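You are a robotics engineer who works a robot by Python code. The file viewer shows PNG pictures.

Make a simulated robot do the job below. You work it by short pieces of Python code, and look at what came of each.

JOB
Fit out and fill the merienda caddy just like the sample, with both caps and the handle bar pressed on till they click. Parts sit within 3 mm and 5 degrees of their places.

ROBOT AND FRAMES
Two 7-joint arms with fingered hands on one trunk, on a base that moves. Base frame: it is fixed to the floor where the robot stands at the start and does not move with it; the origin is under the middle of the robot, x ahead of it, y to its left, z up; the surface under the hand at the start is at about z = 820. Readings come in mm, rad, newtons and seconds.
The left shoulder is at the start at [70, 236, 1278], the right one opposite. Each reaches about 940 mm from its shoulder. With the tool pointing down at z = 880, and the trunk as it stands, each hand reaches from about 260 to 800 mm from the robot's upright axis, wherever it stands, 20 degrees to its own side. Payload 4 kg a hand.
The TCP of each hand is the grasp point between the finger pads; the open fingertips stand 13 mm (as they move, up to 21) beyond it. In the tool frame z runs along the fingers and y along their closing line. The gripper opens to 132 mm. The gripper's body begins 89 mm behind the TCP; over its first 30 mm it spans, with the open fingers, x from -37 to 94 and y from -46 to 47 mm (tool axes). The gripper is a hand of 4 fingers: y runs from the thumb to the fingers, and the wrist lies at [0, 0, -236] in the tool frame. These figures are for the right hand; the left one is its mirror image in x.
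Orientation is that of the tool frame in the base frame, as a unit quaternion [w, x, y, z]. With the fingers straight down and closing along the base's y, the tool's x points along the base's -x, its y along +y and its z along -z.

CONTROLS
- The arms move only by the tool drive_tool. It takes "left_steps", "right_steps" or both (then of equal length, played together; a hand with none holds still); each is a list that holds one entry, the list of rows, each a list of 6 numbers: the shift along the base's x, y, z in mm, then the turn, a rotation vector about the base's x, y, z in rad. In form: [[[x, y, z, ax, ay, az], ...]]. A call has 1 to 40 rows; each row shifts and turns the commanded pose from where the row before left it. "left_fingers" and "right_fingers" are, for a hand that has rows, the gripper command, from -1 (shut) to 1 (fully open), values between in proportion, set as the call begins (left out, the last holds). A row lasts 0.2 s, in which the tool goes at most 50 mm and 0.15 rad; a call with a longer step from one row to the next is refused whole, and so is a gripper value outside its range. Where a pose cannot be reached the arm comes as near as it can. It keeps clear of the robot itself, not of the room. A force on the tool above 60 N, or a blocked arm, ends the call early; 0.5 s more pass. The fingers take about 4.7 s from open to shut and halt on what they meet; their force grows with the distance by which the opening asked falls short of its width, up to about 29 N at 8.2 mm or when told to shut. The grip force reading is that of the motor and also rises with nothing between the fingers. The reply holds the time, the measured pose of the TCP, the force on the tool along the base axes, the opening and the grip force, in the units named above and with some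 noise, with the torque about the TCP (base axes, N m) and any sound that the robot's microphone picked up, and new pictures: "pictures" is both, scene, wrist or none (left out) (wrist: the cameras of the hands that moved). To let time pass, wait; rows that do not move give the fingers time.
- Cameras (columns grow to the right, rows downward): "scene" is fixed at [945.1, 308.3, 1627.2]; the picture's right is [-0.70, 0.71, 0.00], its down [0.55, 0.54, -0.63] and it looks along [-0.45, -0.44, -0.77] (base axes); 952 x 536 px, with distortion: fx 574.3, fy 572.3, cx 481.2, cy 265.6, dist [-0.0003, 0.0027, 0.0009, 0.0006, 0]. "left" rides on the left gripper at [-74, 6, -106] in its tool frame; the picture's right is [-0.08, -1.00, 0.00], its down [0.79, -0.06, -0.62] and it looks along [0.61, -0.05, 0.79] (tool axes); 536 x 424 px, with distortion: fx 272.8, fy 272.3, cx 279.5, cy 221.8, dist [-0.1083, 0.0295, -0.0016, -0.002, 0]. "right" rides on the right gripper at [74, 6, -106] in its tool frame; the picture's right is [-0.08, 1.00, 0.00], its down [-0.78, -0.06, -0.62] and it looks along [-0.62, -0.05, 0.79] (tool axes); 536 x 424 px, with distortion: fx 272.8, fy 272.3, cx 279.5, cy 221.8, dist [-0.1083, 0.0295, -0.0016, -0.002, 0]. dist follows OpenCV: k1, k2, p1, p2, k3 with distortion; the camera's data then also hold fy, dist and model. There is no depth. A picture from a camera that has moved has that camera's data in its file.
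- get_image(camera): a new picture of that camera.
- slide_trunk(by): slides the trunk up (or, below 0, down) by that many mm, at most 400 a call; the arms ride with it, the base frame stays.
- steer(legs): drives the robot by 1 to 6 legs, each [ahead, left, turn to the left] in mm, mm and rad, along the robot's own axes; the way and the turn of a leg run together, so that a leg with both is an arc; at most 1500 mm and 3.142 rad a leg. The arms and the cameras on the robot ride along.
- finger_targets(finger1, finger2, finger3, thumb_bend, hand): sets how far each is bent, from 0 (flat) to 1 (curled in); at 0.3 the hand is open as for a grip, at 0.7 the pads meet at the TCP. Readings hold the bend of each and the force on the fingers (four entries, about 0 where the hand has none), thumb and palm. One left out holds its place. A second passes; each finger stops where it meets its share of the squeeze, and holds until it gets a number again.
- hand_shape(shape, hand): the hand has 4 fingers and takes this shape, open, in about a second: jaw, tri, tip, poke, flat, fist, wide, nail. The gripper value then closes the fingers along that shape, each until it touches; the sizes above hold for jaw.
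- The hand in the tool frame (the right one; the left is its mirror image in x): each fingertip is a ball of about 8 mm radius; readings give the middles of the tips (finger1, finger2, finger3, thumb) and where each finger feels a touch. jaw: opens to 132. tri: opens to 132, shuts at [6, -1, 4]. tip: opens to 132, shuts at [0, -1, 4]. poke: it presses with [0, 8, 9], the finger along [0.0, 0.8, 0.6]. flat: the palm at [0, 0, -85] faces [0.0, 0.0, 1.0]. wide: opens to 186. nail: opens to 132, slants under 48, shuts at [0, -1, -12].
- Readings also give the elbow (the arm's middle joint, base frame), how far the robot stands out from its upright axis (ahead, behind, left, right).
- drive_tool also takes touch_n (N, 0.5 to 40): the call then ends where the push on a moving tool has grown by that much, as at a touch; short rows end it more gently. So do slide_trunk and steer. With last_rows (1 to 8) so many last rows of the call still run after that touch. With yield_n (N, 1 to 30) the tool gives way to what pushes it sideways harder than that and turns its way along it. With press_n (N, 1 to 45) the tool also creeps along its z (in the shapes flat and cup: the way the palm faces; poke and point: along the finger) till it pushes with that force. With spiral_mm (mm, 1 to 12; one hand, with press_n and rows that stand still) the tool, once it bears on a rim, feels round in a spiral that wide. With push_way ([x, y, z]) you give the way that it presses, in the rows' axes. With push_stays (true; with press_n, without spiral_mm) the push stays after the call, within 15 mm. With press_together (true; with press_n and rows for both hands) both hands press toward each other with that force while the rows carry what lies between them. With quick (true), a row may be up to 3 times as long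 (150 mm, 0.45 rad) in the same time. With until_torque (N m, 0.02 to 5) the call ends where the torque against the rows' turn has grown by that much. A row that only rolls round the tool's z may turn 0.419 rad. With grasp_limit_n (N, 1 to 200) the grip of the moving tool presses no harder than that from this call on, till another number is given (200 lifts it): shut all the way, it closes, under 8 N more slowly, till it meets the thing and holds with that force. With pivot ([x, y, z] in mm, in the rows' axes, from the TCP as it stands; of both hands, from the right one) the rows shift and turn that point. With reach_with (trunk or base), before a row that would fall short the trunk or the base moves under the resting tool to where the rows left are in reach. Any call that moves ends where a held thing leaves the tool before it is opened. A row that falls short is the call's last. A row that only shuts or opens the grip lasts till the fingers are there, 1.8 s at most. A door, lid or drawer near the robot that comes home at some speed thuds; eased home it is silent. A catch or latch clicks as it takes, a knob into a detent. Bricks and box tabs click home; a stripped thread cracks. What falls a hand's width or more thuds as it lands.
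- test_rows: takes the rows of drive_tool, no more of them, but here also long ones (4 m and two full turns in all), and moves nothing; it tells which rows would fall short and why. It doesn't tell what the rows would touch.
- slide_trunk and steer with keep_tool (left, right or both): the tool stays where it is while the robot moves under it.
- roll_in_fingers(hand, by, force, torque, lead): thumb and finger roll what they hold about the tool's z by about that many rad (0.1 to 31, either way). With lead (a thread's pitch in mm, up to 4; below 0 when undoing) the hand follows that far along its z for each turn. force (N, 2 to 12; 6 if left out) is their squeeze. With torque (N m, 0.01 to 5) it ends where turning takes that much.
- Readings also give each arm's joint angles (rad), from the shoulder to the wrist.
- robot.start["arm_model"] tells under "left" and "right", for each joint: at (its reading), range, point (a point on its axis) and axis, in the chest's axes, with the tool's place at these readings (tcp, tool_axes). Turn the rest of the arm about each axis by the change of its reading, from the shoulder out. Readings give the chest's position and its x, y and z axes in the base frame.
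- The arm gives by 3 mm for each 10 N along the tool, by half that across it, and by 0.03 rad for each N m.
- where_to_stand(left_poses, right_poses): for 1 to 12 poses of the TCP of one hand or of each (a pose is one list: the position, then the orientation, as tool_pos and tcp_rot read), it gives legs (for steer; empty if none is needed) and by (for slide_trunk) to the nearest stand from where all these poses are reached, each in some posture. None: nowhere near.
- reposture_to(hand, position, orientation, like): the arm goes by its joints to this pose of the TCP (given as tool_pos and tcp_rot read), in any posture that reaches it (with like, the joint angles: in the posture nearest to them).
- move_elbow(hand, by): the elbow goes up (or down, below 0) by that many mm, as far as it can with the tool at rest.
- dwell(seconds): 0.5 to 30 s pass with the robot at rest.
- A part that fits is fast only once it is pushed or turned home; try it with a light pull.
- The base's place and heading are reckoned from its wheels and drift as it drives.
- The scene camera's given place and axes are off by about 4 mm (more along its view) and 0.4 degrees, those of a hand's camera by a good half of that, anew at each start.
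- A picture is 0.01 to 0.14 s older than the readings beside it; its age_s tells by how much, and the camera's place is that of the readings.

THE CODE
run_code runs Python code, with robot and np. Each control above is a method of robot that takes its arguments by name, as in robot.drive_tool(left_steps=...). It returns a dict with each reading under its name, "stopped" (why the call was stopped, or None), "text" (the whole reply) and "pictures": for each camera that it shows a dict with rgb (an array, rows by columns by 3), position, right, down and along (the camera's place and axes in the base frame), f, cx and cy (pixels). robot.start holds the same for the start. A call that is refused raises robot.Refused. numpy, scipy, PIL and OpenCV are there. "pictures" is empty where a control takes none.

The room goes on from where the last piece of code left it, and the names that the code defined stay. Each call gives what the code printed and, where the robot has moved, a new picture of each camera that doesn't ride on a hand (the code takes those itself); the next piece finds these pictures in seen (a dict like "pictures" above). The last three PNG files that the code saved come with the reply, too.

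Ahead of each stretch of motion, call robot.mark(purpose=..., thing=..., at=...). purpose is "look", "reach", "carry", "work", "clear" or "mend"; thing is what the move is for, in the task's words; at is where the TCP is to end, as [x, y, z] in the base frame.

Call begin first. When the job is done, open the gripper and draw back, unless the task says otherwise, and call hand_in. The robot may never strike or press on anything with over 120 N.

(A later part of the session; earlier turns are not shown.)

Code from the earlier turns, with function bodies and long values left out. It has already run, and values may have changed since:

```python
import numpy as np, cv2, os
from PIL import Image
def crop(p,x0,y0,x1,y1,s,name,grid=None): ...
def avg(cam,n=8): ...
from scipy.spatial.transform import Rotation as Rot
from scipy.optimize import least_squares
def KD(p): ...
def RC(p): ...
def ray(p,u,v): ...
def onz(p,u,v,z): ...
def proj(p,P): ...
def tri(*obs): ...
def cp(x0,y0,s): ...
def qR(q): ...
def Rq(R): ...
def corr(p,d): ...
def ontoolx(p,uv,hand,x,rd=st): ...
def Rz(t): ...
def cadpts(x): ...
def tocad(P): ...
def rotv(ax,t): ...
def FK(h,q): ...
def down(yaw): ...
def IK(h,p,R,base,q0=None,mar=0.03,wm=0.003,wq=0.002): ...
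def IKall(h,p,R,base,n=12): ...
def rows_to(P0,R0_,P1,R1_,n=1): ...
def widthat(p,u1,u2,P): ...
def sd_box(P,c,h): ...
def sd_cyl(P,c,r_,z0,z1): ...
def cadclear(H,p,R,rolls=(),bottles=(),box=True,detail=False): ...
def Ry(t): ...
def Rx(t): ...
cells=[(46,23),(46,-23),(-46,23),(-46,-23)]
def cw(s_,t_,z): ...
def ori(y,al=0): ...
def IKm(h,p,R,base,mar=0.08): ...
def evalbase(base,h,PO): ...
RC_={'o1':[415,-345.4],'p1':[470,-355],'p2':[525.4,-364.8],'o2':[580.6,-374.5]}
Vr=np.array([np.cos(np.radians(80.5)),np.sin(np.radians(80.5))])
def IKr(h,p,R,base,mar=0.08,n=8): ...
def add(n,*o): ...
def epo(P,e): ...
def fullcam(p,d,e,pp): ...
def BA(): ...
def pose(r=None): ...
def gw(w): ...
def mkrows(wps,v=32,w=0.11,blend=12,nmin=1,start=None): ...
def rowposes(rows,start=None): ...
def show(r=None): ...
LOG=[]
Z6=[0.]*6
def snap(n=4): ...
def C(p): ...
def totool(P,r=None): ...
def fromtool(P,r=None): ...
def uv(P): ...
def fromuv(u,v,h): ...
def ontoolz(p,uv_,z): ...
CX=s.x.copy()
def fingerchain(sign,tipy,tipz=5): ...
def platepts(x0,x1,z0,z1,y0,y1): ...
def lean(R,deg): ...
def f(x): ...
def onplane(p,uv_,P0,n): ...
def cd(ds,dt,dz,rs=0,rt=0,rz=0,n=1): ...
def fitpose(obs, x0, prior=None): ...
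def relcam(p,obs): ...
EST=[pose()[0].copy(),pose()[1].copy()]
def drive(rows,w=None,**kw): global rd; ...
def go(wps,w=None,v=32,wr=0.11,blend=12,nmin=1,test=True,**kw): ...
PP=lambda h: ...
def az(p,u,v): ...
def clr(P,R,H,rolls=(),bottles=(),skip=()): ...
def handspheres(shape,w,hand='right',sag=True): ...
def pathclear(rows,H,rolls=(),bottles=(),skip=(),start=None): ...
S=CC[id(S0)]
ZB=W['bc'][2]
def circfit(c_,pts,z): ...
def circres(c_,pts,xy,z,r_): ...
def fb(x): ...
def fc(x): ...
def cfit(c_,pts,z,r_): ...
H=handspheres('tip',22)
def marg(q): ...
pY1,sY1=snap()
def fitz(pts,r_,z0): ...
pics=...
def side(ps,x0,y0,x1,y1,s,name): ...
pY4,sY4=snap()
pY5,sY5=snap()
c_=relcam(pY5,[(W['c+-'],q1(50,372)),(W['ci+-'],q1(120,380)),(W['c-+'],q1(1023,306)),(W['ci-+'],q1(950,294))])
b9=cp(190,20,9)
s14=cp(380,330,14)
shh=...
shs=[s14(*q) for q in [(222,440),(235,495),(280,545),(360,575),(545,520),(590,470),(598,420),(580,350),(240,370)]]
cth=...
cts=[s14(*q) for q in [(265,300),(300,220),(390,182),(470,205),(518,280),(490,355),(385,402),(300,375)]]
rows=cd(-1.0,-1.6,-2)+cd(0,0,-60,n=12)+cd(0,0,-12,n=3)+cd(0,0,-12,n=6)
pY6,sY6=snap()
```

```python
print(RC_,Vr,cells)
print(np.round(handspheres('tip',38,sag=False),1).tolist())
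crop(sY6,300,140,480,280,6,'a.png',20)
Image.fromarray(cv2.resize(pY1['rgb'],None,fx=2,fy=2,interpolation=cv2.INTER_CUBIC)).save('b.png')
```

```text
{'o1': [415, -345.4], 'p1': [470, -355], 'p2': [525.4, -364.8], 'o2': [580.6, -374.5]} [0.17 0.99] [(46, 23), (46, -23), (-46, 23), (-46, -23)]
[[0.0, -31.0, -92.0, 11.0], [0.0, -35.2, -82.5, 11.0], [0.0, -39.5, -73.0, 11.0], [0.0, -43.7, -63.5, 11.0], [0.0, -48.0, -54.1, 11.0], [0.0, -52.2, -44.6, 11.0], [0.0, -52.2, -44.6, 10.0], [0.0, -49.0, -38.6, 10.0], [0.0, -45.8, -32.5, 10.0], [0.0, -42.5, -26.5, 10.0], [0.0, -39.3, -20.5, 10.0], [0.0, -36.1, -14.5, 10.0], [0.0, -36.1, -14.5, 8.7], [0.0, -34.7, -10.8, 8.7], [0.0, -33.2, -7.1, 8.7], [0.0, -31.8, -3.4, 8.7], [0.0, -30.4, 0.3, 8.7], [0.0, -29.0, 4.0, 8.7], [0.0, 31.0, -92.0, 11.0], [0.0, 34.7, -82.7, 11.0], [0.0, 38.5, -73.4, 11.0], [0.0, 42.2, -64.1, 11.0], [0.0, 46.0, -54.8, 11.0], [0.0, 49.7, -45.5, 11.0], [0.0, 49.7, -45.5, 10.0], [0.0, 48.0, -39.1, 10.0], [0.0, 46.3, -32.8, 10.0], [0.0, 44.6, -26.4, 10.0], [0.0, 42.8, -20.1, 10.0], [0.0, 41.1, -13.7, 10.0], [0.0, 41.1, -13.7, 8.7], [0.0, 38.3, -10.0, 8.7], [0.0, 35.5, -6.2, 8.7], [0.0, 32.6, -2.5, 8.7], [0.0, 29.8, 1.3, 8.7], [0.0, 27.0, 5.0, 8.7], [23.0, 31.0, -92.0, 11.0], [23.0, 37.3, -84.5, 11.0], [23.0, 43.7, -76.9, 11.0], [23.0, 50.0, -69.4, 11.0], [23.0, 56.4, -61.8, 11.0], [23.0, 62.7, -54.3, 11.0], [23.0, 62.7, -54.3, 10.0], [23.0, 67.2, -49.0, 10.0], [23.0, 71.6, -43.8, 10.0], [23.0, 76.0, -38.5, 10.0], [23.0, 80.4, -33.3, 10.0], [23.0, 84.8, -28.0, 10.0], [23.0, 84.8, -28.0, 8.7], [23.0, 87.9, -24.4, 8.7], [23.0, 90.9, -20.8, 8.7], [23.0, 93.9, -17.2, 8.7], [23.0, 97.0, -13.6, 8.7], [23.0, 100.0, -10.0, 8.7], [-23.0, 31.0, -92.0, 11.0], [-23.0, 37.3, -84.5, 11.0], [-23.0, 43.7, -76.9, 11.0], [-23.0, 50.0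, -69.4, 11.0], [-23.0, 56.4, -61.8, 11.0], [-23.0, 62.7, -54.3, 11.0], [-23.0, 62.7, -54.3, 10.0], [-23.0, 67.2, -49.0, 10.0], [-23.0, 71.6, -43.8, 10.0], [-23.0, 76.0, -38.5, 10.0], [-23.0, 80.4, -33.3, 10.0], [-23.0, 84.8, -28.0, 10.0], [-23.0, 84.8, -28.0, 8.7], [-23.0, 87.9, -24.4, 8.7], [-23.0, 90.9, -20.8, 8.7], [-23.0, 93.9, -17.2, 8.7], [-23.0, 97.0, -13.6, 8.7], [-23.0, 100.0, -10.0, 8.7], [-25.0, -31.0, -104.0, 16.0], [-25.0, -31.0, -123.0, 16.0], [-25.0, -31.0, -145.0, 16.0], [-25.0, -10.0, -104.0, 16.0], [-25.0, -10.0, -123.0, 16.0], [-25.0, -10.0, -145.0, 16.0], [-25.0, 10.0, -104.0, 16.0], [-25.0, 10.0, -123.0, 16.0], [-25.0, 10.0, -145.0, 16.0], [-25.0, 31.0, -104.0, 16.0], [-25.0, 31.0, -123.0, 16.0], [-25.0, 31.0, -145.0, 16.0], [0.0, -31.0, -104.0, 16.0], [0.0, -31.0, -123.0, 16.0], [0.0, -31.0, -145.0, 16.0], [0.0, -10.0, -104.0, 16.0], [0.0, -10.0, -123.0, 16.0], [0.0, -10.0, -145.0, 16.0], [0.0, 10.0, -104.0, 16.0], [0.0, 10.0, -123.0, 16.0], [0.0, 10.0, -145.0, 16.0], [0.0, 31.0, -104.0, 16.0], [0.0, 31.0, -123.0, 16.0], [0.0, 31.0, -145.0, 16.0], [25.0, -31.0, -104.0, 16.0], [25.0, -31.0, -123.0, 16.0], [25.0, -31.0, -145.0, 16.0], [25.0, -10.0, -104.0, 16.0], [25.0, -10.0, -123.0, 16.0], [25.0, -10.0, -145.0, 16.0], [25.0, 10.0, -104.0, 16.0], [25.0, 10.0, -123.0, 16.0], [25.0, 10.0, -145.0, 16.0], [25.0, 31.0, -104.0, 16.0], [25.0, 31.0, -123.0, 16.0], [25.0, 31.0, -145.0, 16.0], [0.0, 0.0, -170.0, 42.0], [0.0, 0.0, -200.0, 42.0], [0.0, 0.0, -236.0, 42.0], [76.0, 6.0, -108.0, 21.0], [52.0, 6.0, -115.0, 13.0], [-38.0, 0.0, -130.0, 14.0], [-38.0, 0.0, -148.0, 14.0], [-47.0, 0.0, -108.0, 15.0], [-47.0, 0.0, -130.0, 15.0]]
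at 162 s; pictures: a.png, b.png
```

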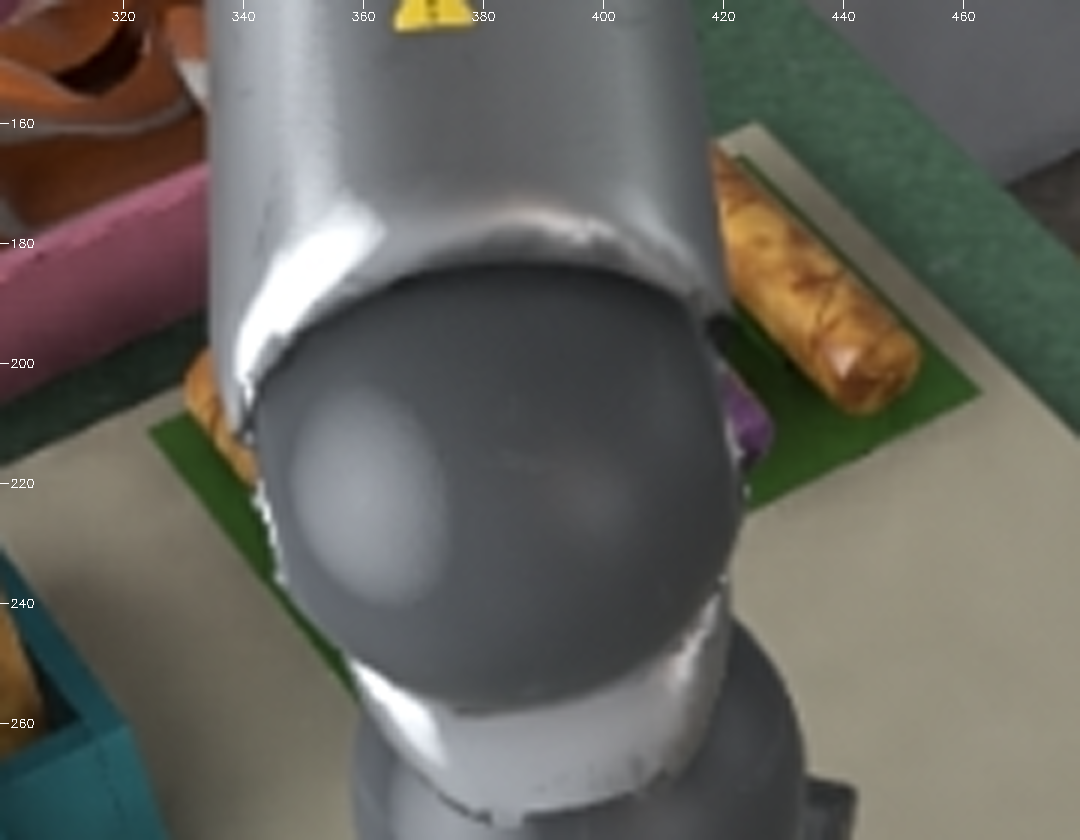

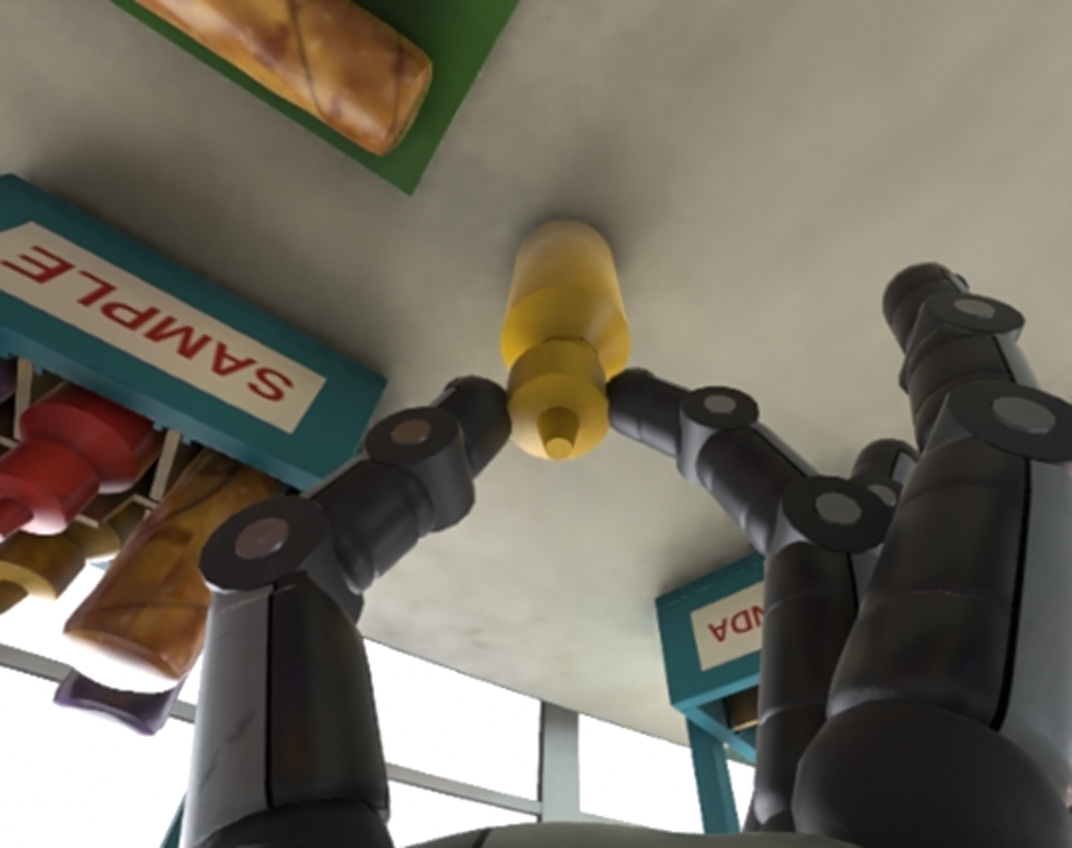

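```python
def cadclear(H,p,R,rolls=(),bottles=(),box=True,detail=False):
    P=H[:,:3]@R.T+p;d={}
    if box:d['box']=sd_box(P,[0,0,35],[77,53.5,35])
    for s_ in(-1,1):
        d['post%d'%s_]=np.minimum(sd_box(P,[83.8*s_,0,86.5],[7.4,8.4,86.5]),sd_cyl(P,[84.5*s_,0],4.5,170,184))
    for c_ in rolls:d['roll%s'%(c_,)]=sd_cyl(P,c_,18,9,141)
    for c_ in bottles:d['bot%s'%(c_,)]=np.minimum.reduce([sd_cyl(P,c_,19,9,78),sd_cyl(P,c_,13,9,101),sd_cyl(P,c_,4.5,9,112)])
    d={k:(v-H[:,3]).min() for k,v in d.items()}
    return d if detail else min(d.values())
BT=[(-1,-25),(0,23)]
cyd=np.degrees(CX[2]);print(cyd)
HR=np.r_[handspheres('tip',42),handspheres('tip',30)[:36]]
order=[(46,23),(46,-23),(-46,23),(-46,-23)]
yaws=np.arange(-180,180,10)
print('      ',' '.join('%4d'%y for y in yaws))
for i,c in enumerate(order):
    print(c)
    for tl in (0,-15,-30,-45,-55,-65):
        row=[]
        for y in yaws:
            R=ori(y,tl);p=np.array([*c,120.])-R@[0,0,4]
            row.append(cadclear(HR,p,R,order[:i],BT))
        print('%5d '%tl,' '.join('%4d'%v if v>0 else '   .' for v in row))
```

```text
-25.847505758605173
       -180 -170 -160 -150 -140 -130 -120 -110 -100  -90  -80  -70  -60  -50  -40  -30  -20  -10    0   10   20   30   40   50   60   70   80   90  100  110  120  130  140  150  160  170
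(46, 23)
    0    10    4    .    .    .    .    .    .    .    .    .    5   12   16   20   22   25   26   20   14    7    0    .    .    .    .    .    4    6    9    7   11   12    7   10   17
  -15     3    .    .    .    .    .    .    .    .    0    5    8   12   16   20   22   25   26   21   14   11    6    .    .    .    .    .    .    .    6    5    8   14   11   14    9
  -30     .    .    .    .    .    .    .    .    0    4    5    8   12   16   20   22   24   21    0    .    .    6    1    .    .    .    .    .    .    .    1    2   10   14   12    5
  -45     .    .    .    .    .    .    .    .    0    4    5    7   10   14   17   21   13    3    .    .    .    3    1    .    .    .    .    .    .    .    .    .    5   14   11    4
  -55     2    .    .    .    .    .    .    .    0    4    5    6    8   11   14   18    9    .    .    .    .    .    1    .    .    .    .    .    .    .    .    .    3   13   14    8
  -65     1    .    .    .    .    .    .    .    0    4    4    5    5    7   10   15    8    .    .    .    .    .    1    .    .    .    .    .    .    .    .    .    0   10   16    8
(46, -23)
    0     .    .    .    .    1    7   12    5    .    .    .    .    .    .    .    .    .    .    .    .    .    .    1    8    9   11    8    4    .    .    .    .    .    .    .    .
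  -15     .    .    .    .    .    1    4    0    .    .    .    .    .    .    .    .    .    .    .    .    .    .    3    8   12   10    7    5    0    .    .    .    .    .    .    .
  -30     .    .    .    .    .    .    0    .    .    .    .    .    .    .    .    .    .    .    .    .    .    .    3    8   12   10    7    5    0    .    .    .    .    .    .    .
  -45     .    .    .    .    .    .    .    .    .    .    .    .    .    .    .    .    .    .    .    .    .    .    .    7   11    8    6    5    0    .    .    .    .    .    .    .
  -55     .    .    .    .    .    .    .    .    .    .    .    .    .    .    .    .    .    .    .    .    .    .    .    4    9    6    5    5    0    .    .    .    .    .    .    .
  -65     .    .    .    .    .    .    .    .    .    .    .    .    .    .    .    .    .    .    .    .    .    .    .    2    6    5    4    5    0    .    .    .    .    .    .    .
(-46, 23)
    0    10   17   10    7    .    .    .    .    .    .    .    .    .    .    .    0    7   14   20   26   23   21   20   16   12    5    .    .    .    .    .    .    .    .    .    4
  -15    16   13    7    .    .    .    .    .    .    .    .    .    .    .    .    .    .    3   10   16   18   18   17   10    4    0    .    .    .    .    .    .    .    1    6   13
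  -30     .    9    2    .    .    .    .    .    .    .    .    .    .    .    .    .    .    .    0    7   12   14   13    7    0    .    .    .    .    .    .    .    1    6    .    .
  -45     .    .    .    .    .    .    .    .    .    .    .    .    .    .    .    .    .    .    0    5   12   14   11    6    3    .    .    .    .    .    .    .    2    .    .    .
  -55     .    .    .    .    .    .    .    .    .    .    .    .    .    .    .    .    .    .    0    7   15   16   15   10    3    .    .    .    .    .    .    .    2    .    .    .
  -65     .    .    .    .    .    .    .    .    .    .    .    .    .    .    .    .    .    .    .    6   13   20   17   10    2    .    .    .    .    .    .    .    .    .    .    .
(-46, -23)
    0     .    .    .    .    .    .    .    .    .    .    .    .    .    .    .    .    .    .    .    .    .    .    .    .    .    .    .    .    .    5   12    7    1    .    .    .
  -15     .    .    .    .    .    .    .    .    .    .    .    .    .    .    .    .    .    .    .    .    .    .    .    .    .    .    .    0    5    8   13    8    3    .    .    .
  -30     .    .    .    .    .    .    .    .    .    .    .    .    .    .    .    .    .    .    .    .    .    .    .    .    .    .    0    3    5    8   12    8    3    .    .    .
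  -45     .    .    .    .    .    .    .    .    .    .    .    .    .    .    .    .    .    .    .    .    .    .    .    .    .    .    0    3    5    7    6    7    3    .    .    .
  -55     .    .    .    .    .    .    .    .    .    .    .    .    .    .    .    .    .    .    .    .    .    .    .    .    .    .    0    3    4    6    0    .    3    .    .    .
  -65     .    .    .    .    .    .    .    .    .    .    .    .    .    .    .    .    .    .    .    .    .    .    .    .    .    .    0    3    4    5    .    .    .    .    .    .
at 162 s; pictures: none, as the robot has not moved
```

```python
V3=np.r_[Vr,0]/np.linalg.norm(Vr);U3=np.array([V3[1],-V3[0],0])
def sd_roll(Q,c,r_=17,hl=64):
    d=Q-np.r_[c,ZB+18];a=d@V3;rr=np.linalg.norm(d-np.outer(a,V3),axis=1)
    e=np.c_[rr-r_,np.abs(a)-hl];return np.minimum(e.max(1),0)+np.linalg.norm(np.maximum(e,0),axis=1)
def pickpose(c,tl,phi,off=44,hz=18):
    R=Rot.from_rotvec(V3*np.radians(phi)).as_matrix()@ori(80.5,tl)
    return np.r_[c,ZB+hz]+off*V3-R@[0,-1,4],R
Ho=handspheres('tip',42,sag=False);Hc=handspheres('tip',30)
B0=(83.8,54.1,0.475,1452)
for tl in (30,35,40,45):
    for phi in (0,5,10,15):
        P,R=pickpose(RC_['p1'],tl,phi)
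        Qo=Ho[:,:3]@R.T+P;Qc=Hc[:,:3]@R.T+P
        sp=(R@[-23,77,4]+P)[2]-ZB-8.5
        print(tl,phi,'nb %.1f'%(sd_roll(Qo,RC_['p2'])-Ho[:,3]).min(),'board open %.1f'%(Qo[:,2]-ZB-Ho[:,3]).min(),'spare %.1f'%sp,end=' | ')
        for k in RC_:
            P,R=pickpose(RC_[k],tl,phi);q,e,_=IKr('right',P,R,B0,mar=0.05);print(k,'e%.1f m%.2f(J%d)'%(e,marg(q).min(),marg(q).argmin()+1),end=' ')
        print()
for c,ys in zip(order,([-40,-30,-20,30,150],[60],[30],[110,120])):
    for y in ys:
        for tl in (-30,-45,-50,-55,-60):
            o=[]
            for h in (120,215):
                R=ori(y+cyd,tl);q,e,_=IKr('right',cw(*c,h)-R@[0,0,4],R,B0,mar=0.05);o.append('e%.1f m%.2f(J%d)'%(e,marg(q).min(),marg(q).argmin()+1))
            print(c,y,tl,o,np.round(q,2))
```

```text
30 0 nb -1.7 board open 8.4 spare -2.0 | o1 e0.0 m0.26(J5) p1 e0.0 m0.27(J5) p2 e0.0 m0.28(J5) o2 e0.0 m0.29(J5) 
30 5 nb -4.7 board open 6.7 spare 4.8 | o1 e0.0 m0.26(J5) p1 e0.0 m0.26(J5) p2 e0.0 m0.26(J5) o2 e0.0 m0.27(J5) 
30 10 nb -7.6 board open 4.1 spare 11.7 | o1 e0.0 m0.26(J5) p1 e0.0 m0.25(J5) p2 e0.0 m0.25(J5) o2 e0.0 m0.25(J5) 
30 15 nb -10.9 board open 1.5 spare 18.6 | o1 e0.0 m0.25(J5) p1 e0.0 m0.24(J5) p2 e0.0 m0.24(J5) o2 e0.0 m0.24(J5) 
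35 0 nb -2.3 board open 7.6 spare -3.7 | o1 e0.0 m0.20(J5) p1 e0.0 m0.21(J5) p2 e0.0 m0.22(J5) o2 e0.0 m0.23(J5) 
35 5 nb -5.1 board open 6.7 spare 3.2 | o1 e0.0 m0.21(J5) p1 e0.0 m0.21(J5) p2 e0.0 m0.22(J5) o2 e0.0 m0.22(J5) 
35 10 nb -8.2 board open 4.1 spare 10.1 | o1 e0.0 m0.21(J5) p1 e0.0 m0.21(J5) p2 e0.0 m0.21(J5) o2 e0.0 m0.21(J5) 
35 15 nb -11.4 board open 1.5 spare 16.9 | o1 e0.0 m0.21(J5) p1 e0.0 m0.21(J5) p2 e0.0 m0.21(J5) o2 e0.0 m0.20(J5) 
40 0 nb -2.8 board open 5.2 spare -5.3 | o1 e0.0 m0.17(J5) p1 e0.0 m0.17(J5) p2 e0.0 m0.18(J5) o2 e0.0 m0.19(J5) 
40 5 nb -5.6 board open 6.7 spare 1.6 | o1 e0.0 m0.18(J5) p1 e0.0 m0.18(J5) p2 e0.0 m0.18(J5) o2 e0.0 m0.19(J5) 
40 10 nb -8.9 board open 4.1 spare 8.5 | o1 e0.0 m0.18(J5) p1 e0.0 m0.18(J5) p2 e0.0 m0.18(J5) o2 e0.0 m0.18(J5) 
40 15 nb -11.8 board open 1.5 spare 15.4 | o1 e0.0 m0.19(J5) p1 e0.0 m0.18(J5) p2 e0.0 m0.18(J5) o2 e0.0 m0.17(J5) 
45 0 nb -3.5 board open 2.9 spare -6.8 | o1 e0.0 m0.15(J5) p1 e0.0 m0.15(J5) p2 e0.0 m0.15(J5) o2 e0.0 m0.15(J5) 
45 5 nb -6.5 board open 6.7 spare 0.1 | o1 e0.0 m0.16(J5) p1 e0.0 m0.15(J5) p2 e0.0 m0.15(J5) o2 e0.0 m0.15(J5) 
45 10 nb -9.6 board open 4.1 spare 7.0 | o1 e0.0 m0.16(J5) p1 e0.0 m0.16(J5) p2 e0.0 m0.15(J5) o2 e0.0 m0.15(J5) 
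45 15 nb -12.1 board open 1.5 spare 14.0 | o1 e0.0 m0.17(J5) p1 e0.0 m0.16(J5) p2 e0.0 m0.15(J5) o2 e0.0 m0.14(J5) 
(46, 23) -40 -30 ['e0.0 m0.15(J5)', 'e0.0 m0.13(J5)'] [ 1.72  0.43 -2.35  1.3  -1.33 -0.    2.47]
(46, 23) -40 -45 ['e0.0 m0.05(J5)', 'e0.5 m0.05(J5)'] [ 1.66  0.19 -2.52  1.17 -1.42  0.03  2.58]
(46, 23) -40 -50 ['e0.0 m0.05(J5)', 'e27.7 m0.05(J5)'] [ 1.64  0.19 -2.52  1.17 -1.42 -0.03  2.6 ]
(46, 23) -40 -55 ['e0.0 m0.14(J6)', 'e42.6 m0.05(J6)'] [ 0.7   0.5  -0.91  1.29  0.   -1.96  0.45]
(46, 23) -40 -60 ['e0.0 m0.11(J5)', 'e48.2 m0.05(J6)'] [ 0.75  0.48 -1.02  1.2   0.   -1.96  0.5 ]
(46, 23) -30 -30 ['e0.0 m0.18(J5)', 'e0.0 m0.16(J5)'] [ 1.73  0.5  -2.31  1.41 -1.31 -0.13  2.37]
(46, 23) -30 -45 ['e0.0 m0.06(J5)', 'e0.0 m0.07(J5)'] [ 1.69  0.27 -2.47  1.34 -1.39 -0.15  2.55]
(46, 23) -30 -50 ['e0.0 m0.05(J5)', 'e5.8 m0.05(J3)'] [ 1.66  0.2  -2.52  1.31 -1.42 -0.15  2.59]
(46, 23) -30 -55 ['e0.0 m0.05(J5)', 'e14.9 m0.05(J6)'] [ 0.66  0.6  -0.95  1.49  0.   -1.96  0.39]
(46, 23) -30 -60 ['e0.0 m0.18(J6)', 'e23.4 m0.05(J6)'] [ 0.71  0.6  -1.07  1.44  0.   -1.96  0.45]
(46, 23) -20 -30 ['e0.0 m0.21(J5)', 'e0.0 m0.18(J5)'] [ 1.73  0.58 -2.27  1.52 -1.29 -0.25  2.23]
(46, 23) -20 -45 ['e0.0 m0.10(J5)', 'e0.0 m0.10(J5)'] [ 1.71  0.35 -2.44  1.49 -1.37 -0.32  2.48]
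(46, 23) -20 -50 ['e0.0 m0.05(J5)', 'e0.0 m0.07(J3)'] [ 1.69  0.27 -2.5   1.47 -1.4  -0.32  2.56]
(46, 23) -20 -55 ['e0.0 m0.05(J5)', 'e0.0 m0.10(J6)'] [ 0.58  0.65 -0.88  1.62 -0.22 -1.91  0.47]
(46, 23) -20 -60 ['e0.0 m0.25(J6)', 'e0.0 m0.08(J6)'] [ 0.65  0.66 -1.02  1.59 -0.22 -1.93  0.55]
(46, 23) 30 -30 ['e0.0 m0.71(J5)', 'e0.0 m0.44(J5)'] [ 1.34  1.1  -1.66  1.83 -1.03 -0.63  0.99]
(46, 23) 30 -45 ['e0.1 m0.73(J3)', 'e0.1 m0.55(J4)'] [ 1.21  1.18 -1.7   1.96 -0.65 -0.96  0.8 ]
(46, 23) 30 -50 ['e0.1 m0.43(J3)', 'e0.1 m0.52(J4)'] [ 1.16  1.2  -1.75  1.99 -0.38 -1.05  0.61]
(46, 23) 30 -55 ['e0.0 m0.45(J3)', 'e0.0 m0.52(J4)'] [ 1.24  1.18 -1.97  2.   -0.01 -1.12  0.4 ]
(46, 23) 30 -60 ['e0.1 m0.45(J3)', 'e0.0 m0.37(J3)'] [ 1.31  1.12 -2.2   1.98  0.43 -1.16  0.16]
(46, 23) 150 -30 ['e0.0 m0.41(J3)', 'e0.0 m0.41(J5)'] [ 1.58  0.8  -2.14  0.91 -1.06  0.86 -1.47]
(46, 23) 150 -45 ['e0.3 m0.18(J4)', 'e0.0 m0.21(J3)'] [ 1.49  0.72 -2.36  0.67 -0.73  1.36 -1.35]
(46, 23) 150 -50 ['e16.8 m0.14(J4)', 'e0.0 m0.19(J3)'] [ 1.44  0.72 -2.37  0.62 -0.47  1.47 -1.15]
(46, 23) 150 -55 ['e33.7 m0.14(J4)', 'e0.0 m0.25(J3)'] [ 1.32  0.74 -2.32  0.53 -0.03  1.58 -0.77]
(46, 23) 150 -60 ['e50.6 m0.14(J4)', 'e3.0 m0.15(J4)'] [ 1.14  0.62 -2.15  0.18 -0.    1.81 -0.75]
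(46, -23) 60 -30 ['e0.0 m0.80(J4)', 'e0.0 m0.63(J4)'] [ 0.99  1.38 -1.33  1.89 -0.76 -0.34  0.2 ]
(46, -23) 60 -45 ['e0.0 m0.75(J4)', 'e0.0 m0.54(J4)'] [ 0.71  1.49 -1.3   1.98 -0.22 -0.39 -0.01]
(46, -23) 60 -50 ['e0.0 m0.76(J4)', 'e0.0 m0.53(J4)'] [ 0.63  1.5  -1.31  1.98 -0.02 -0.38 -0.09]
(46, -23) 60 -55 ['e0.0 m0.79(J4)', 'e0.0 m0.54(J4)'] [ 0.54  1.5  -1.32  1.97  0.17 -0.36 -0.16]
(46, -23) 60 -60 ['e0.0 m0.83(J4)', 'e0.0 m0.56(J4)'] [ 0.47  1.48 -1.33  1.95  0.35 -0.33 -0.24]
(-46, 23) 30 -30 ['e0.0 m0.57(J5)', 'e0.0 m0.31(J5)'] [ 1.51  0.99 -1.91  2.05 -1.15 -0.72  1.4 ]
(-46, 23) 30 -45 ['e0.1 m0.56(J3)', 'e0.0 m0.37(J5)'] [ 0.98  1.05 -1.43  2.13 -1.1  -1.2   1.19]
(-46, 23) 30 -50 ['e0.0 m0.23(J3)', 'e0.0 m0.37(J4)'] [ 1.32  1.   -1.92  2.14 -0.93 -1.27  1.3 ]
(-46, 23) 30 -55 ['e0.1 m0.37(J3)', 'e0.0 m0.36(J4)'] [ 1.44  0.94 -2.16  2.15 -0.71 -1.37  1.26]
(-46, 23) 30 -60 ['e0.1 m0.18(J5)', 'e0.0 m0.34(J3)'] [ 1.45  0.83 -2.23  2.12 -0.93 -1.48  1.56]
(-46, -23) 110 -30 ['e0.0 m0.81(J5)', 'e0.0 m0.63(J5)'] [ 1.05  1.39 -1.39  1.86 -0.84  0.11 -0.57]
(-46, -23) 110 -45 ['e0.0 m0.90(J4)', 'e0.0 m0.69(J4)'] [ 0.78  1.48 -1.29  1.82 -0.49  0.33 -0.66]
(-46, -23) 110 -50 ['e0.0 m0.94(J4)', 'e0.0 m0.72(J4)'] [ 0.72  1.48 -1.29  1.79 -0.37  0.41 -0.67]
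(-46, -23) 110 -55 ['e0.0 m0.99(J4)', 'e0.0 m0.76(J4)'] [ 0.66  1.48 -1.29  1.76 -0.24  0.49 -0.67]
(-46, -23) 110 -60 ['e0.0 m1.05(J4)', 'e0.0 m0.80(J4)'] [ 0.59  1.47 -1.29  1.72 -0.12  0.57 -0.65]
(-46, -23) 120 -30 ['e0.0 m0.70(J5)', 'e0.0 m0.56(J5)'] [ 1.16  1.35 -1.48  1.78 -0.91  0.22 -0.75]
(-46, -23) 120 -45 ['e0.0 m0.91(J5)', 'e0.0 m0.81(J5)'] [ 0.88  1.41 -1.32  1.7  -0.66  0.46 -0.84]
(-46, -23) 120 -50 ['e0.0 m0.97(J5)', 'e0.0 m0.85(J4)'] [ 0.8   1.41 -1.29  1.67 -0.57  0.55 -0.85]
(-46, -23) 120 -55 ['e0.0 m1.04(J5)', 'e0.0 m0.89(J4)'] [ 0.74  1.41 -1.28  1.63 -0.47  0.65 -0.85]
(-46, -23) 120 -60 ['e0.0 m1.15(J5)', 'e0.0 m0.93(J4)'] [ 0.68  1.4  -1.27  1.58 -0.37  0.74 -0.84]
at 162 s; pictures: none, as the robot has not moved
```

```python
for r_ in LOG:
    if 'right_fingertips' in r_:
        f=r_['right_fingertips'];print(r_['clock'],'w',r_['right_gripper_width'],'g',r_['right_grasp_force'],f[0][1:],f[2][1:],f[1][1:],f[3][1:],[v for k,v in r_.items() if k.startswith('right') and 'bend' in k])
print(pics)
```

```text
13.1 w 24.4 g 0.1 [19.7, 5.3] [19.9, 4.8] [20.1, 4.7] [-21.8, 4.0] [[0.63, 0.63, 0.63, 0.63]]
14.3 w 24.4 g 0.1 [19.7, 5.3] [19.9, 4.8] [20.1, 4.7] [-21.8, 4.0] [[0.63, 0.63, 0.63, 0.63]]
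16.0 w 0.3 g 20.2 [7.9, 4.9] [8.2, 5.3] [8.0, 6.0] [-8.1, 3.2] [[0.7, 0.7, 0.7, 0.71]]
17.9 w 0.1 g 8.5 [-3.1, 1.5] [-3.1, 1.3] [11.1, 6.1] [-1.5, 0.6] [[0.75, 0.68, 0.75, 0.72]]
19.8 w 15.8 g 0.1 [15.2, 4.9] [14.9, 4.8] [15.3, 5.7] [-17.4, 3.2] [[0.66, 0.66, 0.66, 0.65]]
22.3 w 15.8 g 0.0 [15.2, 4.9] [14.9, 4.8] [15.3, 5.7] [-17.4, 3.2] [[0.66, 0.66, 0.66, 0.65]]
24.7 w 9.9 g 0.0 [13.2, 5.3] [12.9, 4.7] [13.6, 4.5] [-13.1, 3.5] [[0.67, 0.67, 0.67, 0.67]]
26.4 w 9.9 g 0.0 [13.2, 5.3] [12.9, 4.7] [13.6, 4.5] [-13.1, 3.5] [[0.67, 0.67, 0.67, 0.67]]
28.4 w 0.0 g 4.9 [7.9, 5.9] [8.3, 6.2] [7.6, 6.4] [-9.2, 4.0] [[0.7, 0.7, 0.7, 0.7]]
29.1 w 0.0 g 4.8 [7.9, 5.9] [8.3, 6.2] [7.6, 6.4] [-9.2, 4.0] [[0.7, 0.7, 0.7, 0.7]]
35.4 w 0.0 g 4.6 [7.9, 5.9] [8.3, 6.2] [7.6, 6.4] [-9.2, 4.0] [[0.7, 0.7, 0.7, 0.7]]
36.2 w 0.0 g 4.9 [7.9, 5.9] [8.3, 6.2] [7.6, 6.4] [-9.2, 4.0] [[0.7, 0.7, 0.7, 0.7]]
38.0 w 0.0 g 4.8 [7.9, 5.9] [8.3, 6.2] [7.6, 6.4] [-9.2, 4.0] [[0.7, 0.7, 0.7, 0.7]]
39.0 w 0.0 g 4.9 [7.9, 5.9] [8.3, 6.2] [7.6, 6.4] [-9.2, 4.0] [[0.7, 0.7, 0.7, 0.7]]
40.5 w 0.0 g 5.0 [7.9, 5.9] [8.3, 6.2] [7.6, 6.4] [-9.2, 4.0] [[0.7, 0.69, 0.7, 0.7]]
42.4 w 0.0 g 5.3 [8.0, 4.8] [7.6, 5.4] [7.6, 6.4] [-9.2, 4.0] [[0.7, 0.7, 0.7, 0.7]]
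46.6 w 0.0 g 5.6 [8.0, 4.8] [7.6, 5.4] [7.6, 6.4] [-9.2, 4.0] [[0.7, 0.7, 0.7, 0.7]]
48.1 w 8.3 g 0.1 [11.8, 5.3] [12.9, 5.5] [14.0, 6.6] [-14.8, 3.9] [[0.67, 0.66, 0.67, 0.67]]
52.2 w 7.8 g 0.0 [11.9, 5.4] [12.9, 5.5] [12.8, 5.3] [-13.4, 4.1] [[0.67, 0.67, 0.67, 0.68]]
54.3 w 7.8 g 0.1 [11.9, 5.4] [12.9, 5.5] [12.8, 5.3] [-13.4, 4.1] [[0.67, 0.67, 0.67, 0.68]]
55.3 w 0.1 g 5.1 [7.1, 6.0] [8.2, 5.5] [7.9, 4.6] [-10.2, 4.6] [[0.7, 0.7, 0.7, 0.7]]
56.6 w 0.1 g 4.9 [7.1, 6.0] [8.2, 5.5] [7.9, 4.6] [-10.2, 4.6] [[0.7, 0.7, 0.7, 0.7]]
60.9 w 0.1 g 5.2 [7.1, 6.0] [8.2, 5.5] [7.9, 4.6] [-10.2, 4.6] [[0.7, 0.7, 0.7, 0.7]]
62.0 w 0.1 g 4.6 [7.1, 6.0] [8.2, 5.5] [7.9, 4.6] [-10.2, 4.6] [[0.7, 0.7, 0.7, 0.7]]
63.8 w 0.8 g 5.1 [7.1, 6.0] [6.3, 4.7] [7.1, 3.4] [-10.2, 4.6] [[0.69, 0.7, 0.7, 0.7]]
64.9 w 0.1 g 5.1 [7.1, 6.0] [8.6, 4.7] [8.0, 4.7] [-10.2, 4.6] [[0.7, 0.7, 0.7, 0.7]]
65.7 w 0.1 g 5.1 [7.1, 6.0] [8.6, 4.7] [8.0, 4.7] [-10.2, 4.6] [[0.7, 0.7, 0.7, 0.7]]
66.1 w 0.1 g 4.8 [7.1, 6.0] [8.6, 4.7] [8.0, 4.7] [-10.2, 4.6] [[0.7, 0.7, 0.7, 0.7]]
66.6 w 0.1 g 5.0 [7.1, 6.0] [8.6, 4.7] [8.0, 4.7] [-10.2, 4.6] [[0.7, 0.7, 0.7, 0.7]]
68.0 w 0.1 g 4.7 [7.1, 6.0] [8.6, 4.7] [8.0, 4.7] [-10.2, 4.6] [[0.7, 0.7, 0.7, 0.7]]
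72.6 w 0.0 g 5.0 [7.1, 6.0] [8.6, 4.7] [8.0, 4.7] [-10.2, 4.6] [[0.7, 0.7, 0.7, 0.7]]
74.9 w 6.7 g 0.1 [12.2, 5.5] [13.5, 6.0] [12.0, 4.9] [-14.3, 4.5] [[0.67, 0.67, 0.67, 0.68]]
77.9 w 6.8 g 0.2 [12.2, 5.5] [13.5, 6.0] [12.0, 4.9] [-14.3, 4.5] [[0.67, 0.67, 0.67, 0.68]]
83.1 w 13.4 g 0.1 [100.5, -10.2] [100.3, -10.1] [14.3, 5.6] [-16.8, 3.9] [[0.02, 0.66, 0.03, 0.66]]
84.3 w 13.4 g 0.0 [100.5, -10.2] [100.3, -10.1] [14.3, 5.6] [-16.8, 3.9] [[0.02, 0.66, 0.03, 0.66]]
85.8 w 0.1 g 5.3 [90.2, -2.8] [90.2, -3.0] [7.0, 5.3] [-10.5, 2.9] [[0.15, 0.7, 0.13, 0.7]]
86.8 w 0.1 g 5.0 [82.2, 2.3] [85.6, -0.4] [7.0, 5.3] [-10.5, 2.9] [[0.22, 0.7, 0.16, 0.7]]
88.1 w 0.1 g 4.8 [82.2, 2.3] [85.6, -0.4] [7.0, 5.3] [-10.5, 2.9] [[0.22, 0.7, 0.16, 0.7]]
93.0 w 0.1 g 4.6 [82.2, 2.3] [85.6, -0.4] [7.0, 5.3] [-10.5, 2.9] [[0.22, 0.7, 0.16, 0.7]]
93.9 w 0.1 g 5.1 [82.2, 2.3] [85.6, -0.4] [7.0, 5.3] [-10.5, 2.9] [[0.22, 0.7, 0.16, 0.7]]
95.4 w 0.1 g 5.1 [82.2, 2.3] [85.6, -0.4] [7.0, 5.3] [-10.5, 2.9] [[0.22, 0.7, 0.16, 0.7]]
100.5 w 0.1 g 4.7 [82.2, 2.3] [85.6, -0.4] [7.0, 5.3] [-9.6, 2.9] [[0.22, 0.7, 0.16, 0.7]]
101.4 w 1.9 g 0.0 [82.8, 1.2] [86.8, -0.2] [9.9, 6.6] [-12.6, 4.3] [[0.22, 0.68, 0.17, 0.69]]
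105.0 w 39.3 g 0.2 [94.9, -6.0] [102.0, -11.8] [28.7, 5.0] [-30.1, 3.9] [[0.07, 0.58, 0.01, 0.58]]
107.2 w 39.3 g 0.1 [94.9, -6.0] [102.0, -11.8] [28.7, 5.0] [-30.1, 3.9] [[0.07, 0.58, 0.01, 0.58]]
109.4 w 21.1 g 7.9 [86.8, -0.2] [79.8, 2.6] [17.0, 4.9] [-19.7, 3.6] [[0.16, 0.65, 0.24, 0.63]]
110.1 w 21.1 g 8.1 [86.8, -0.2] [77.7, 4.2] [17.0, 4.9] [-19.7, 3.6] [[0.16, 0.65, 0.26, 0.63]]
112.7 w 20.5 g 7.6 [86.8, -0.2] [77.7, 4.2] [17.0, 4.9] [-19.7, 3.6] [[0.16, 0.65, 0.26, 0.63]]
115.3 w 21.1 g 8.2 [86.8, -0.2] [77.7, 4.2] [17.0, 4.9] [-19.7, 3.6] [[0.16, 0.65, 0.26, 0.63]]
117.5 w 21.5 g 17.7 [78.5, 3.2] [77.7, 4.2] [17.0, 4.9] [-19.9, 3.7] [[0.25, 0.65, 0.27, 0.63]]
118.3 w 21.4 g 18.4 [78.5, 3.2] [77.7, 4.2] [17.0, 4.9] [-17.8, 2.0] [[0.25, 0.65, 0.27, 0.63]]
119.8 w 20.5 g 10.9 [77.7, 4.0] [77.7, 4.2] [17.0, 4.9] [-19.6, 2.7] [[0.27, 0.65, 0.27, 0.63]]
122.8 w 20.4 g 10.6 [77.7, 4.0] [77.7, 4.2] [17.0, 4.9] [-19.6, 2.7] [[0.27, 0.65, 0.27, 0.63]]
127.6 w 20.5 g 11.4 [77.7, 4.0] [77.7, 4.2] [17.0, 4.9] [-19.6, 2.7] [[0.27, 0.65, 0.27, 0.63]]
129.4 w 20.4 g 10.7 [77.7, 4.0] [77.7, 4.2] [17.0, 4.9] [-19.1, 2.4] [[0.27, 0.65, 0.27, 0.64]]
131.1 w 39.6 g 0.0 [102.3, -12.4] [101.3, -12.5] [27.8, 4.9] [-28.8, 2.4] [[0.02, 0.58, 0.03, 0.58]]
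135.0 w 39.6 g 0.1 [102.3, -12.4] [100.3, -10.2] [27.8, 4.9] [-28.8, 2.4] [[0.01, 0.58, 0.02, 0.58]]
138.0 w 39.6 g 0.1 [102.3, -12.4] [100.3, -10.2] [27.8, 4.9] [-28.8, 2.4] [[0.01, 0.58, 0.02, 0.58]]
139.5 w 20.9 g 7.7 [96.8, -7.5] [96.4, -6.0] [16.4, 4.6] [-19.6, 3.4] [[0.07, 0.65, 0.08, 0.63]]
140.5 w 20.0 g 8.2 [81.5, 1.2] [84.1, 2.1] [16.4, 4.6] [-19.6, 3.4] [[0.23, 0.65, 0.19, 0.63]]
146.2 w 19.5 g 8.1 [79.0, 2.7] [84.1, 2.1] [16.4, 4.6] [-19.6, 3.4] [[0.26, 0.65, 0.19, 0.63]]
149.1 w 20.1 g 8.8 [79.0, 2.7] [84.1, 2.1] [16.4, 4.6] [-19.6, 3.4] [[0.26, 0.64, 0.19, 0.63]]
151.4 w 21.3 g 18.1 [77.0, 3.4] [77.9, 3.6] [15.7, 3.5] [-18.9, 2.6] [[0.27, 0.66, 0.26, 0.63]]
152.5 w 20.1 g 10.8 [77.0, 3.4] [77.9, 3.6] [17.8, 3.9] [-19.5, 3.7] [[0.27, 0.65, 0.26, 0.64]]
157.4 w 20.0 g 10.7 [77.0, 3.4] [77.9, 3.6] [17.8, 3.9] [-19.5, 3.7] [[0.27, 0.65, 0.26, 0.64]]
162.5 w 19.4 g 11.0 [77.0, 3.4] [77.9, 3.6] [17.8, 3.9] [-18.6, 2.6] [[0.27, 0.65, 0.26, 0.64]]
[(7.0, 'R1'), (9.2, 'R2'), (13.1, 'R3'), (13.1, 'c3'), (16.0, 'R4'), (16.0, 'c4'), (17.9, 'R5'), (17.9, 'c5'), (19.8, 'R6'), (19.8, 'c6'), (22.3, 'R7'), (24.7, 'R8'), (28.4, 'R9'), (35.4, 'R10'), (35.4, 'c10'), (46.6, 'R11'), (52.2, 'R12'), (52.2, 'c12'), (55.3, 'R13'), (64.9, 'c14'), (68.0, 'R14'), (72.6, 'R15'), (83.1, 'R16'), (83.1, 'c16'), (85.8, 'R17'), (86.8, 'Ra'), (88.1, 'Rb'), (88.1, 'cb'), (93.9, 'R18'), (93.9, 'c18'), (100.5, 'R19'), (105.0, 'R20'), (105.0, 'c20'), (107.2, 'R21'), (107.2, 'c21'), (112.7, 'R24'), (112.7, 'c24'), (118.3, 'R25'), (119.8, 'R26'), (122.8, 'R27'), (122.8, 'c27'), (127.6, 'c28'), (129.4, 'R28'), (135.0, 'R29'), (135.0, 'c29'), (138.0, 'R30'), (139.5, 'R22'), (140.5, 'R23'), (146.2, 'c_'), (146.2, 'pY1')]
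at 162 s; pictures: none, as the robot has not moved
```

```python
for k in RC_: RC_[k]=[RC_[k][0],RC_[k][1]-2]
Pp,Rp=pickpose(RC_['o1'],45,0)
pre=Pp+[0,0,38]+V3*22
P0=EST[0]
wps=[(P0+[0,0,128],ori(30)),(cw(-25,-110,228),ori(45,8)),(pre+[25,30,50],ori(76,40)),(pre,Rp)]
rows=mkrows(wps,34,0.12,12,start=tuple(EST))
H40=handspheres('tip',40)
print(len(rows),pathclear(rows,H40,bottles=BT));print(robot.test_rows(right_steps=[rows])['text'][:400])
```

```text
20 {'box': 19.8, 'post-1': 20.0, 'post1': 22.2, 'bot(-1, -25)': 18.0, 'bot(0, 23)': 6.0, 'tab': 11.2, 'board': 32.1}
every row is in reach
right fingertips at the last pose, as now bent (base frame): [[346.0, -286.0, 907.0], [407.0, -280.0, 890.0], [350.0, -253.0, 875.0], [443.0, -285.0, 891.0]]
at 162 s; pictures: scene
```

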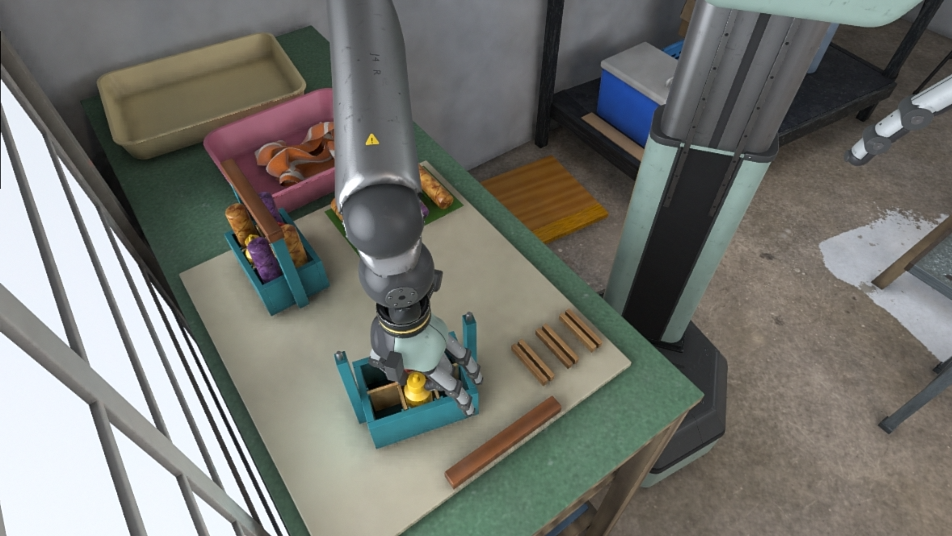

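```python
robot.mark(purpose='clear',thing='yellow bottle',at=[float(x) for x in P0])
drive([Z6],w=41)
robot.mark(purpose='reach',thing='orange roll',at=[float(x) for x in Pp])
go(wps,v=34,wr=0.12)
pA1,sA1=snap()
Image.fromarray(cv2.resize(pA1['rgb'],None,fx=2,fy=2,interpolation=cv2.INTER_CUBIC)).save('b.png')
crop(pA1,100,20,370,300,4,'a.png');crop(sA1,325,280,495,460,6,'c.png')
```

```text
t 164.2 stopped None | P [743.4  -8.8 932. ] yaw 30.02 z [0.002, 0.001, -1.0] | F [0.4, -0.1, 0.4] T [0.0, 0.03, 0.0] | w 40.3 g 0.1 [0.1, 0.1, 0.0, 0.0, 0.1, 0.0]
   tips [[23.2, 102.1, -11.8], [-0.2, 29.0, 5.7], [-23.0, 103.1, -12.4], [-0.1, -29.5, 3.8]] q [1.342, 0.789, -1.878, 1.306, -1.072, -0.04, 0.482] chest [89.7, 57.8, 1452.5]
   * right_mean force: [0.13, -0.17, 0.65]
   * right joints allow a turn about the tool's z of: [2.793, -3.665]
t 168.7 stopped None | P [ 425.3 -279.6  895. ] yaw 80.47 z [-0.116, -0.696, -0.709] | F [0.1, 0.5, 0.3] T [0.01, -0.01, 0.01] | w 40.3 g 0.0 [0.0, 0.0, 0.0, 0.0, 0.0, 0.1]
   tips [[23.2, 102.1, -11.8], [-0.2, 29.0, 5.7], [-23.5, 102.1, -12.1], [-0.1, -29.5, 3.8]] q [1.187, 0.745, -2.44, 1.89, -1.363, -0.384, 0.429] chest [89.0, 56.6, 1453.9]
   * right joints allow a turn about the tool's z of: [2.618, -3.316]
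at 169 s; pictures: scene, b.png, a.png, c.png
```

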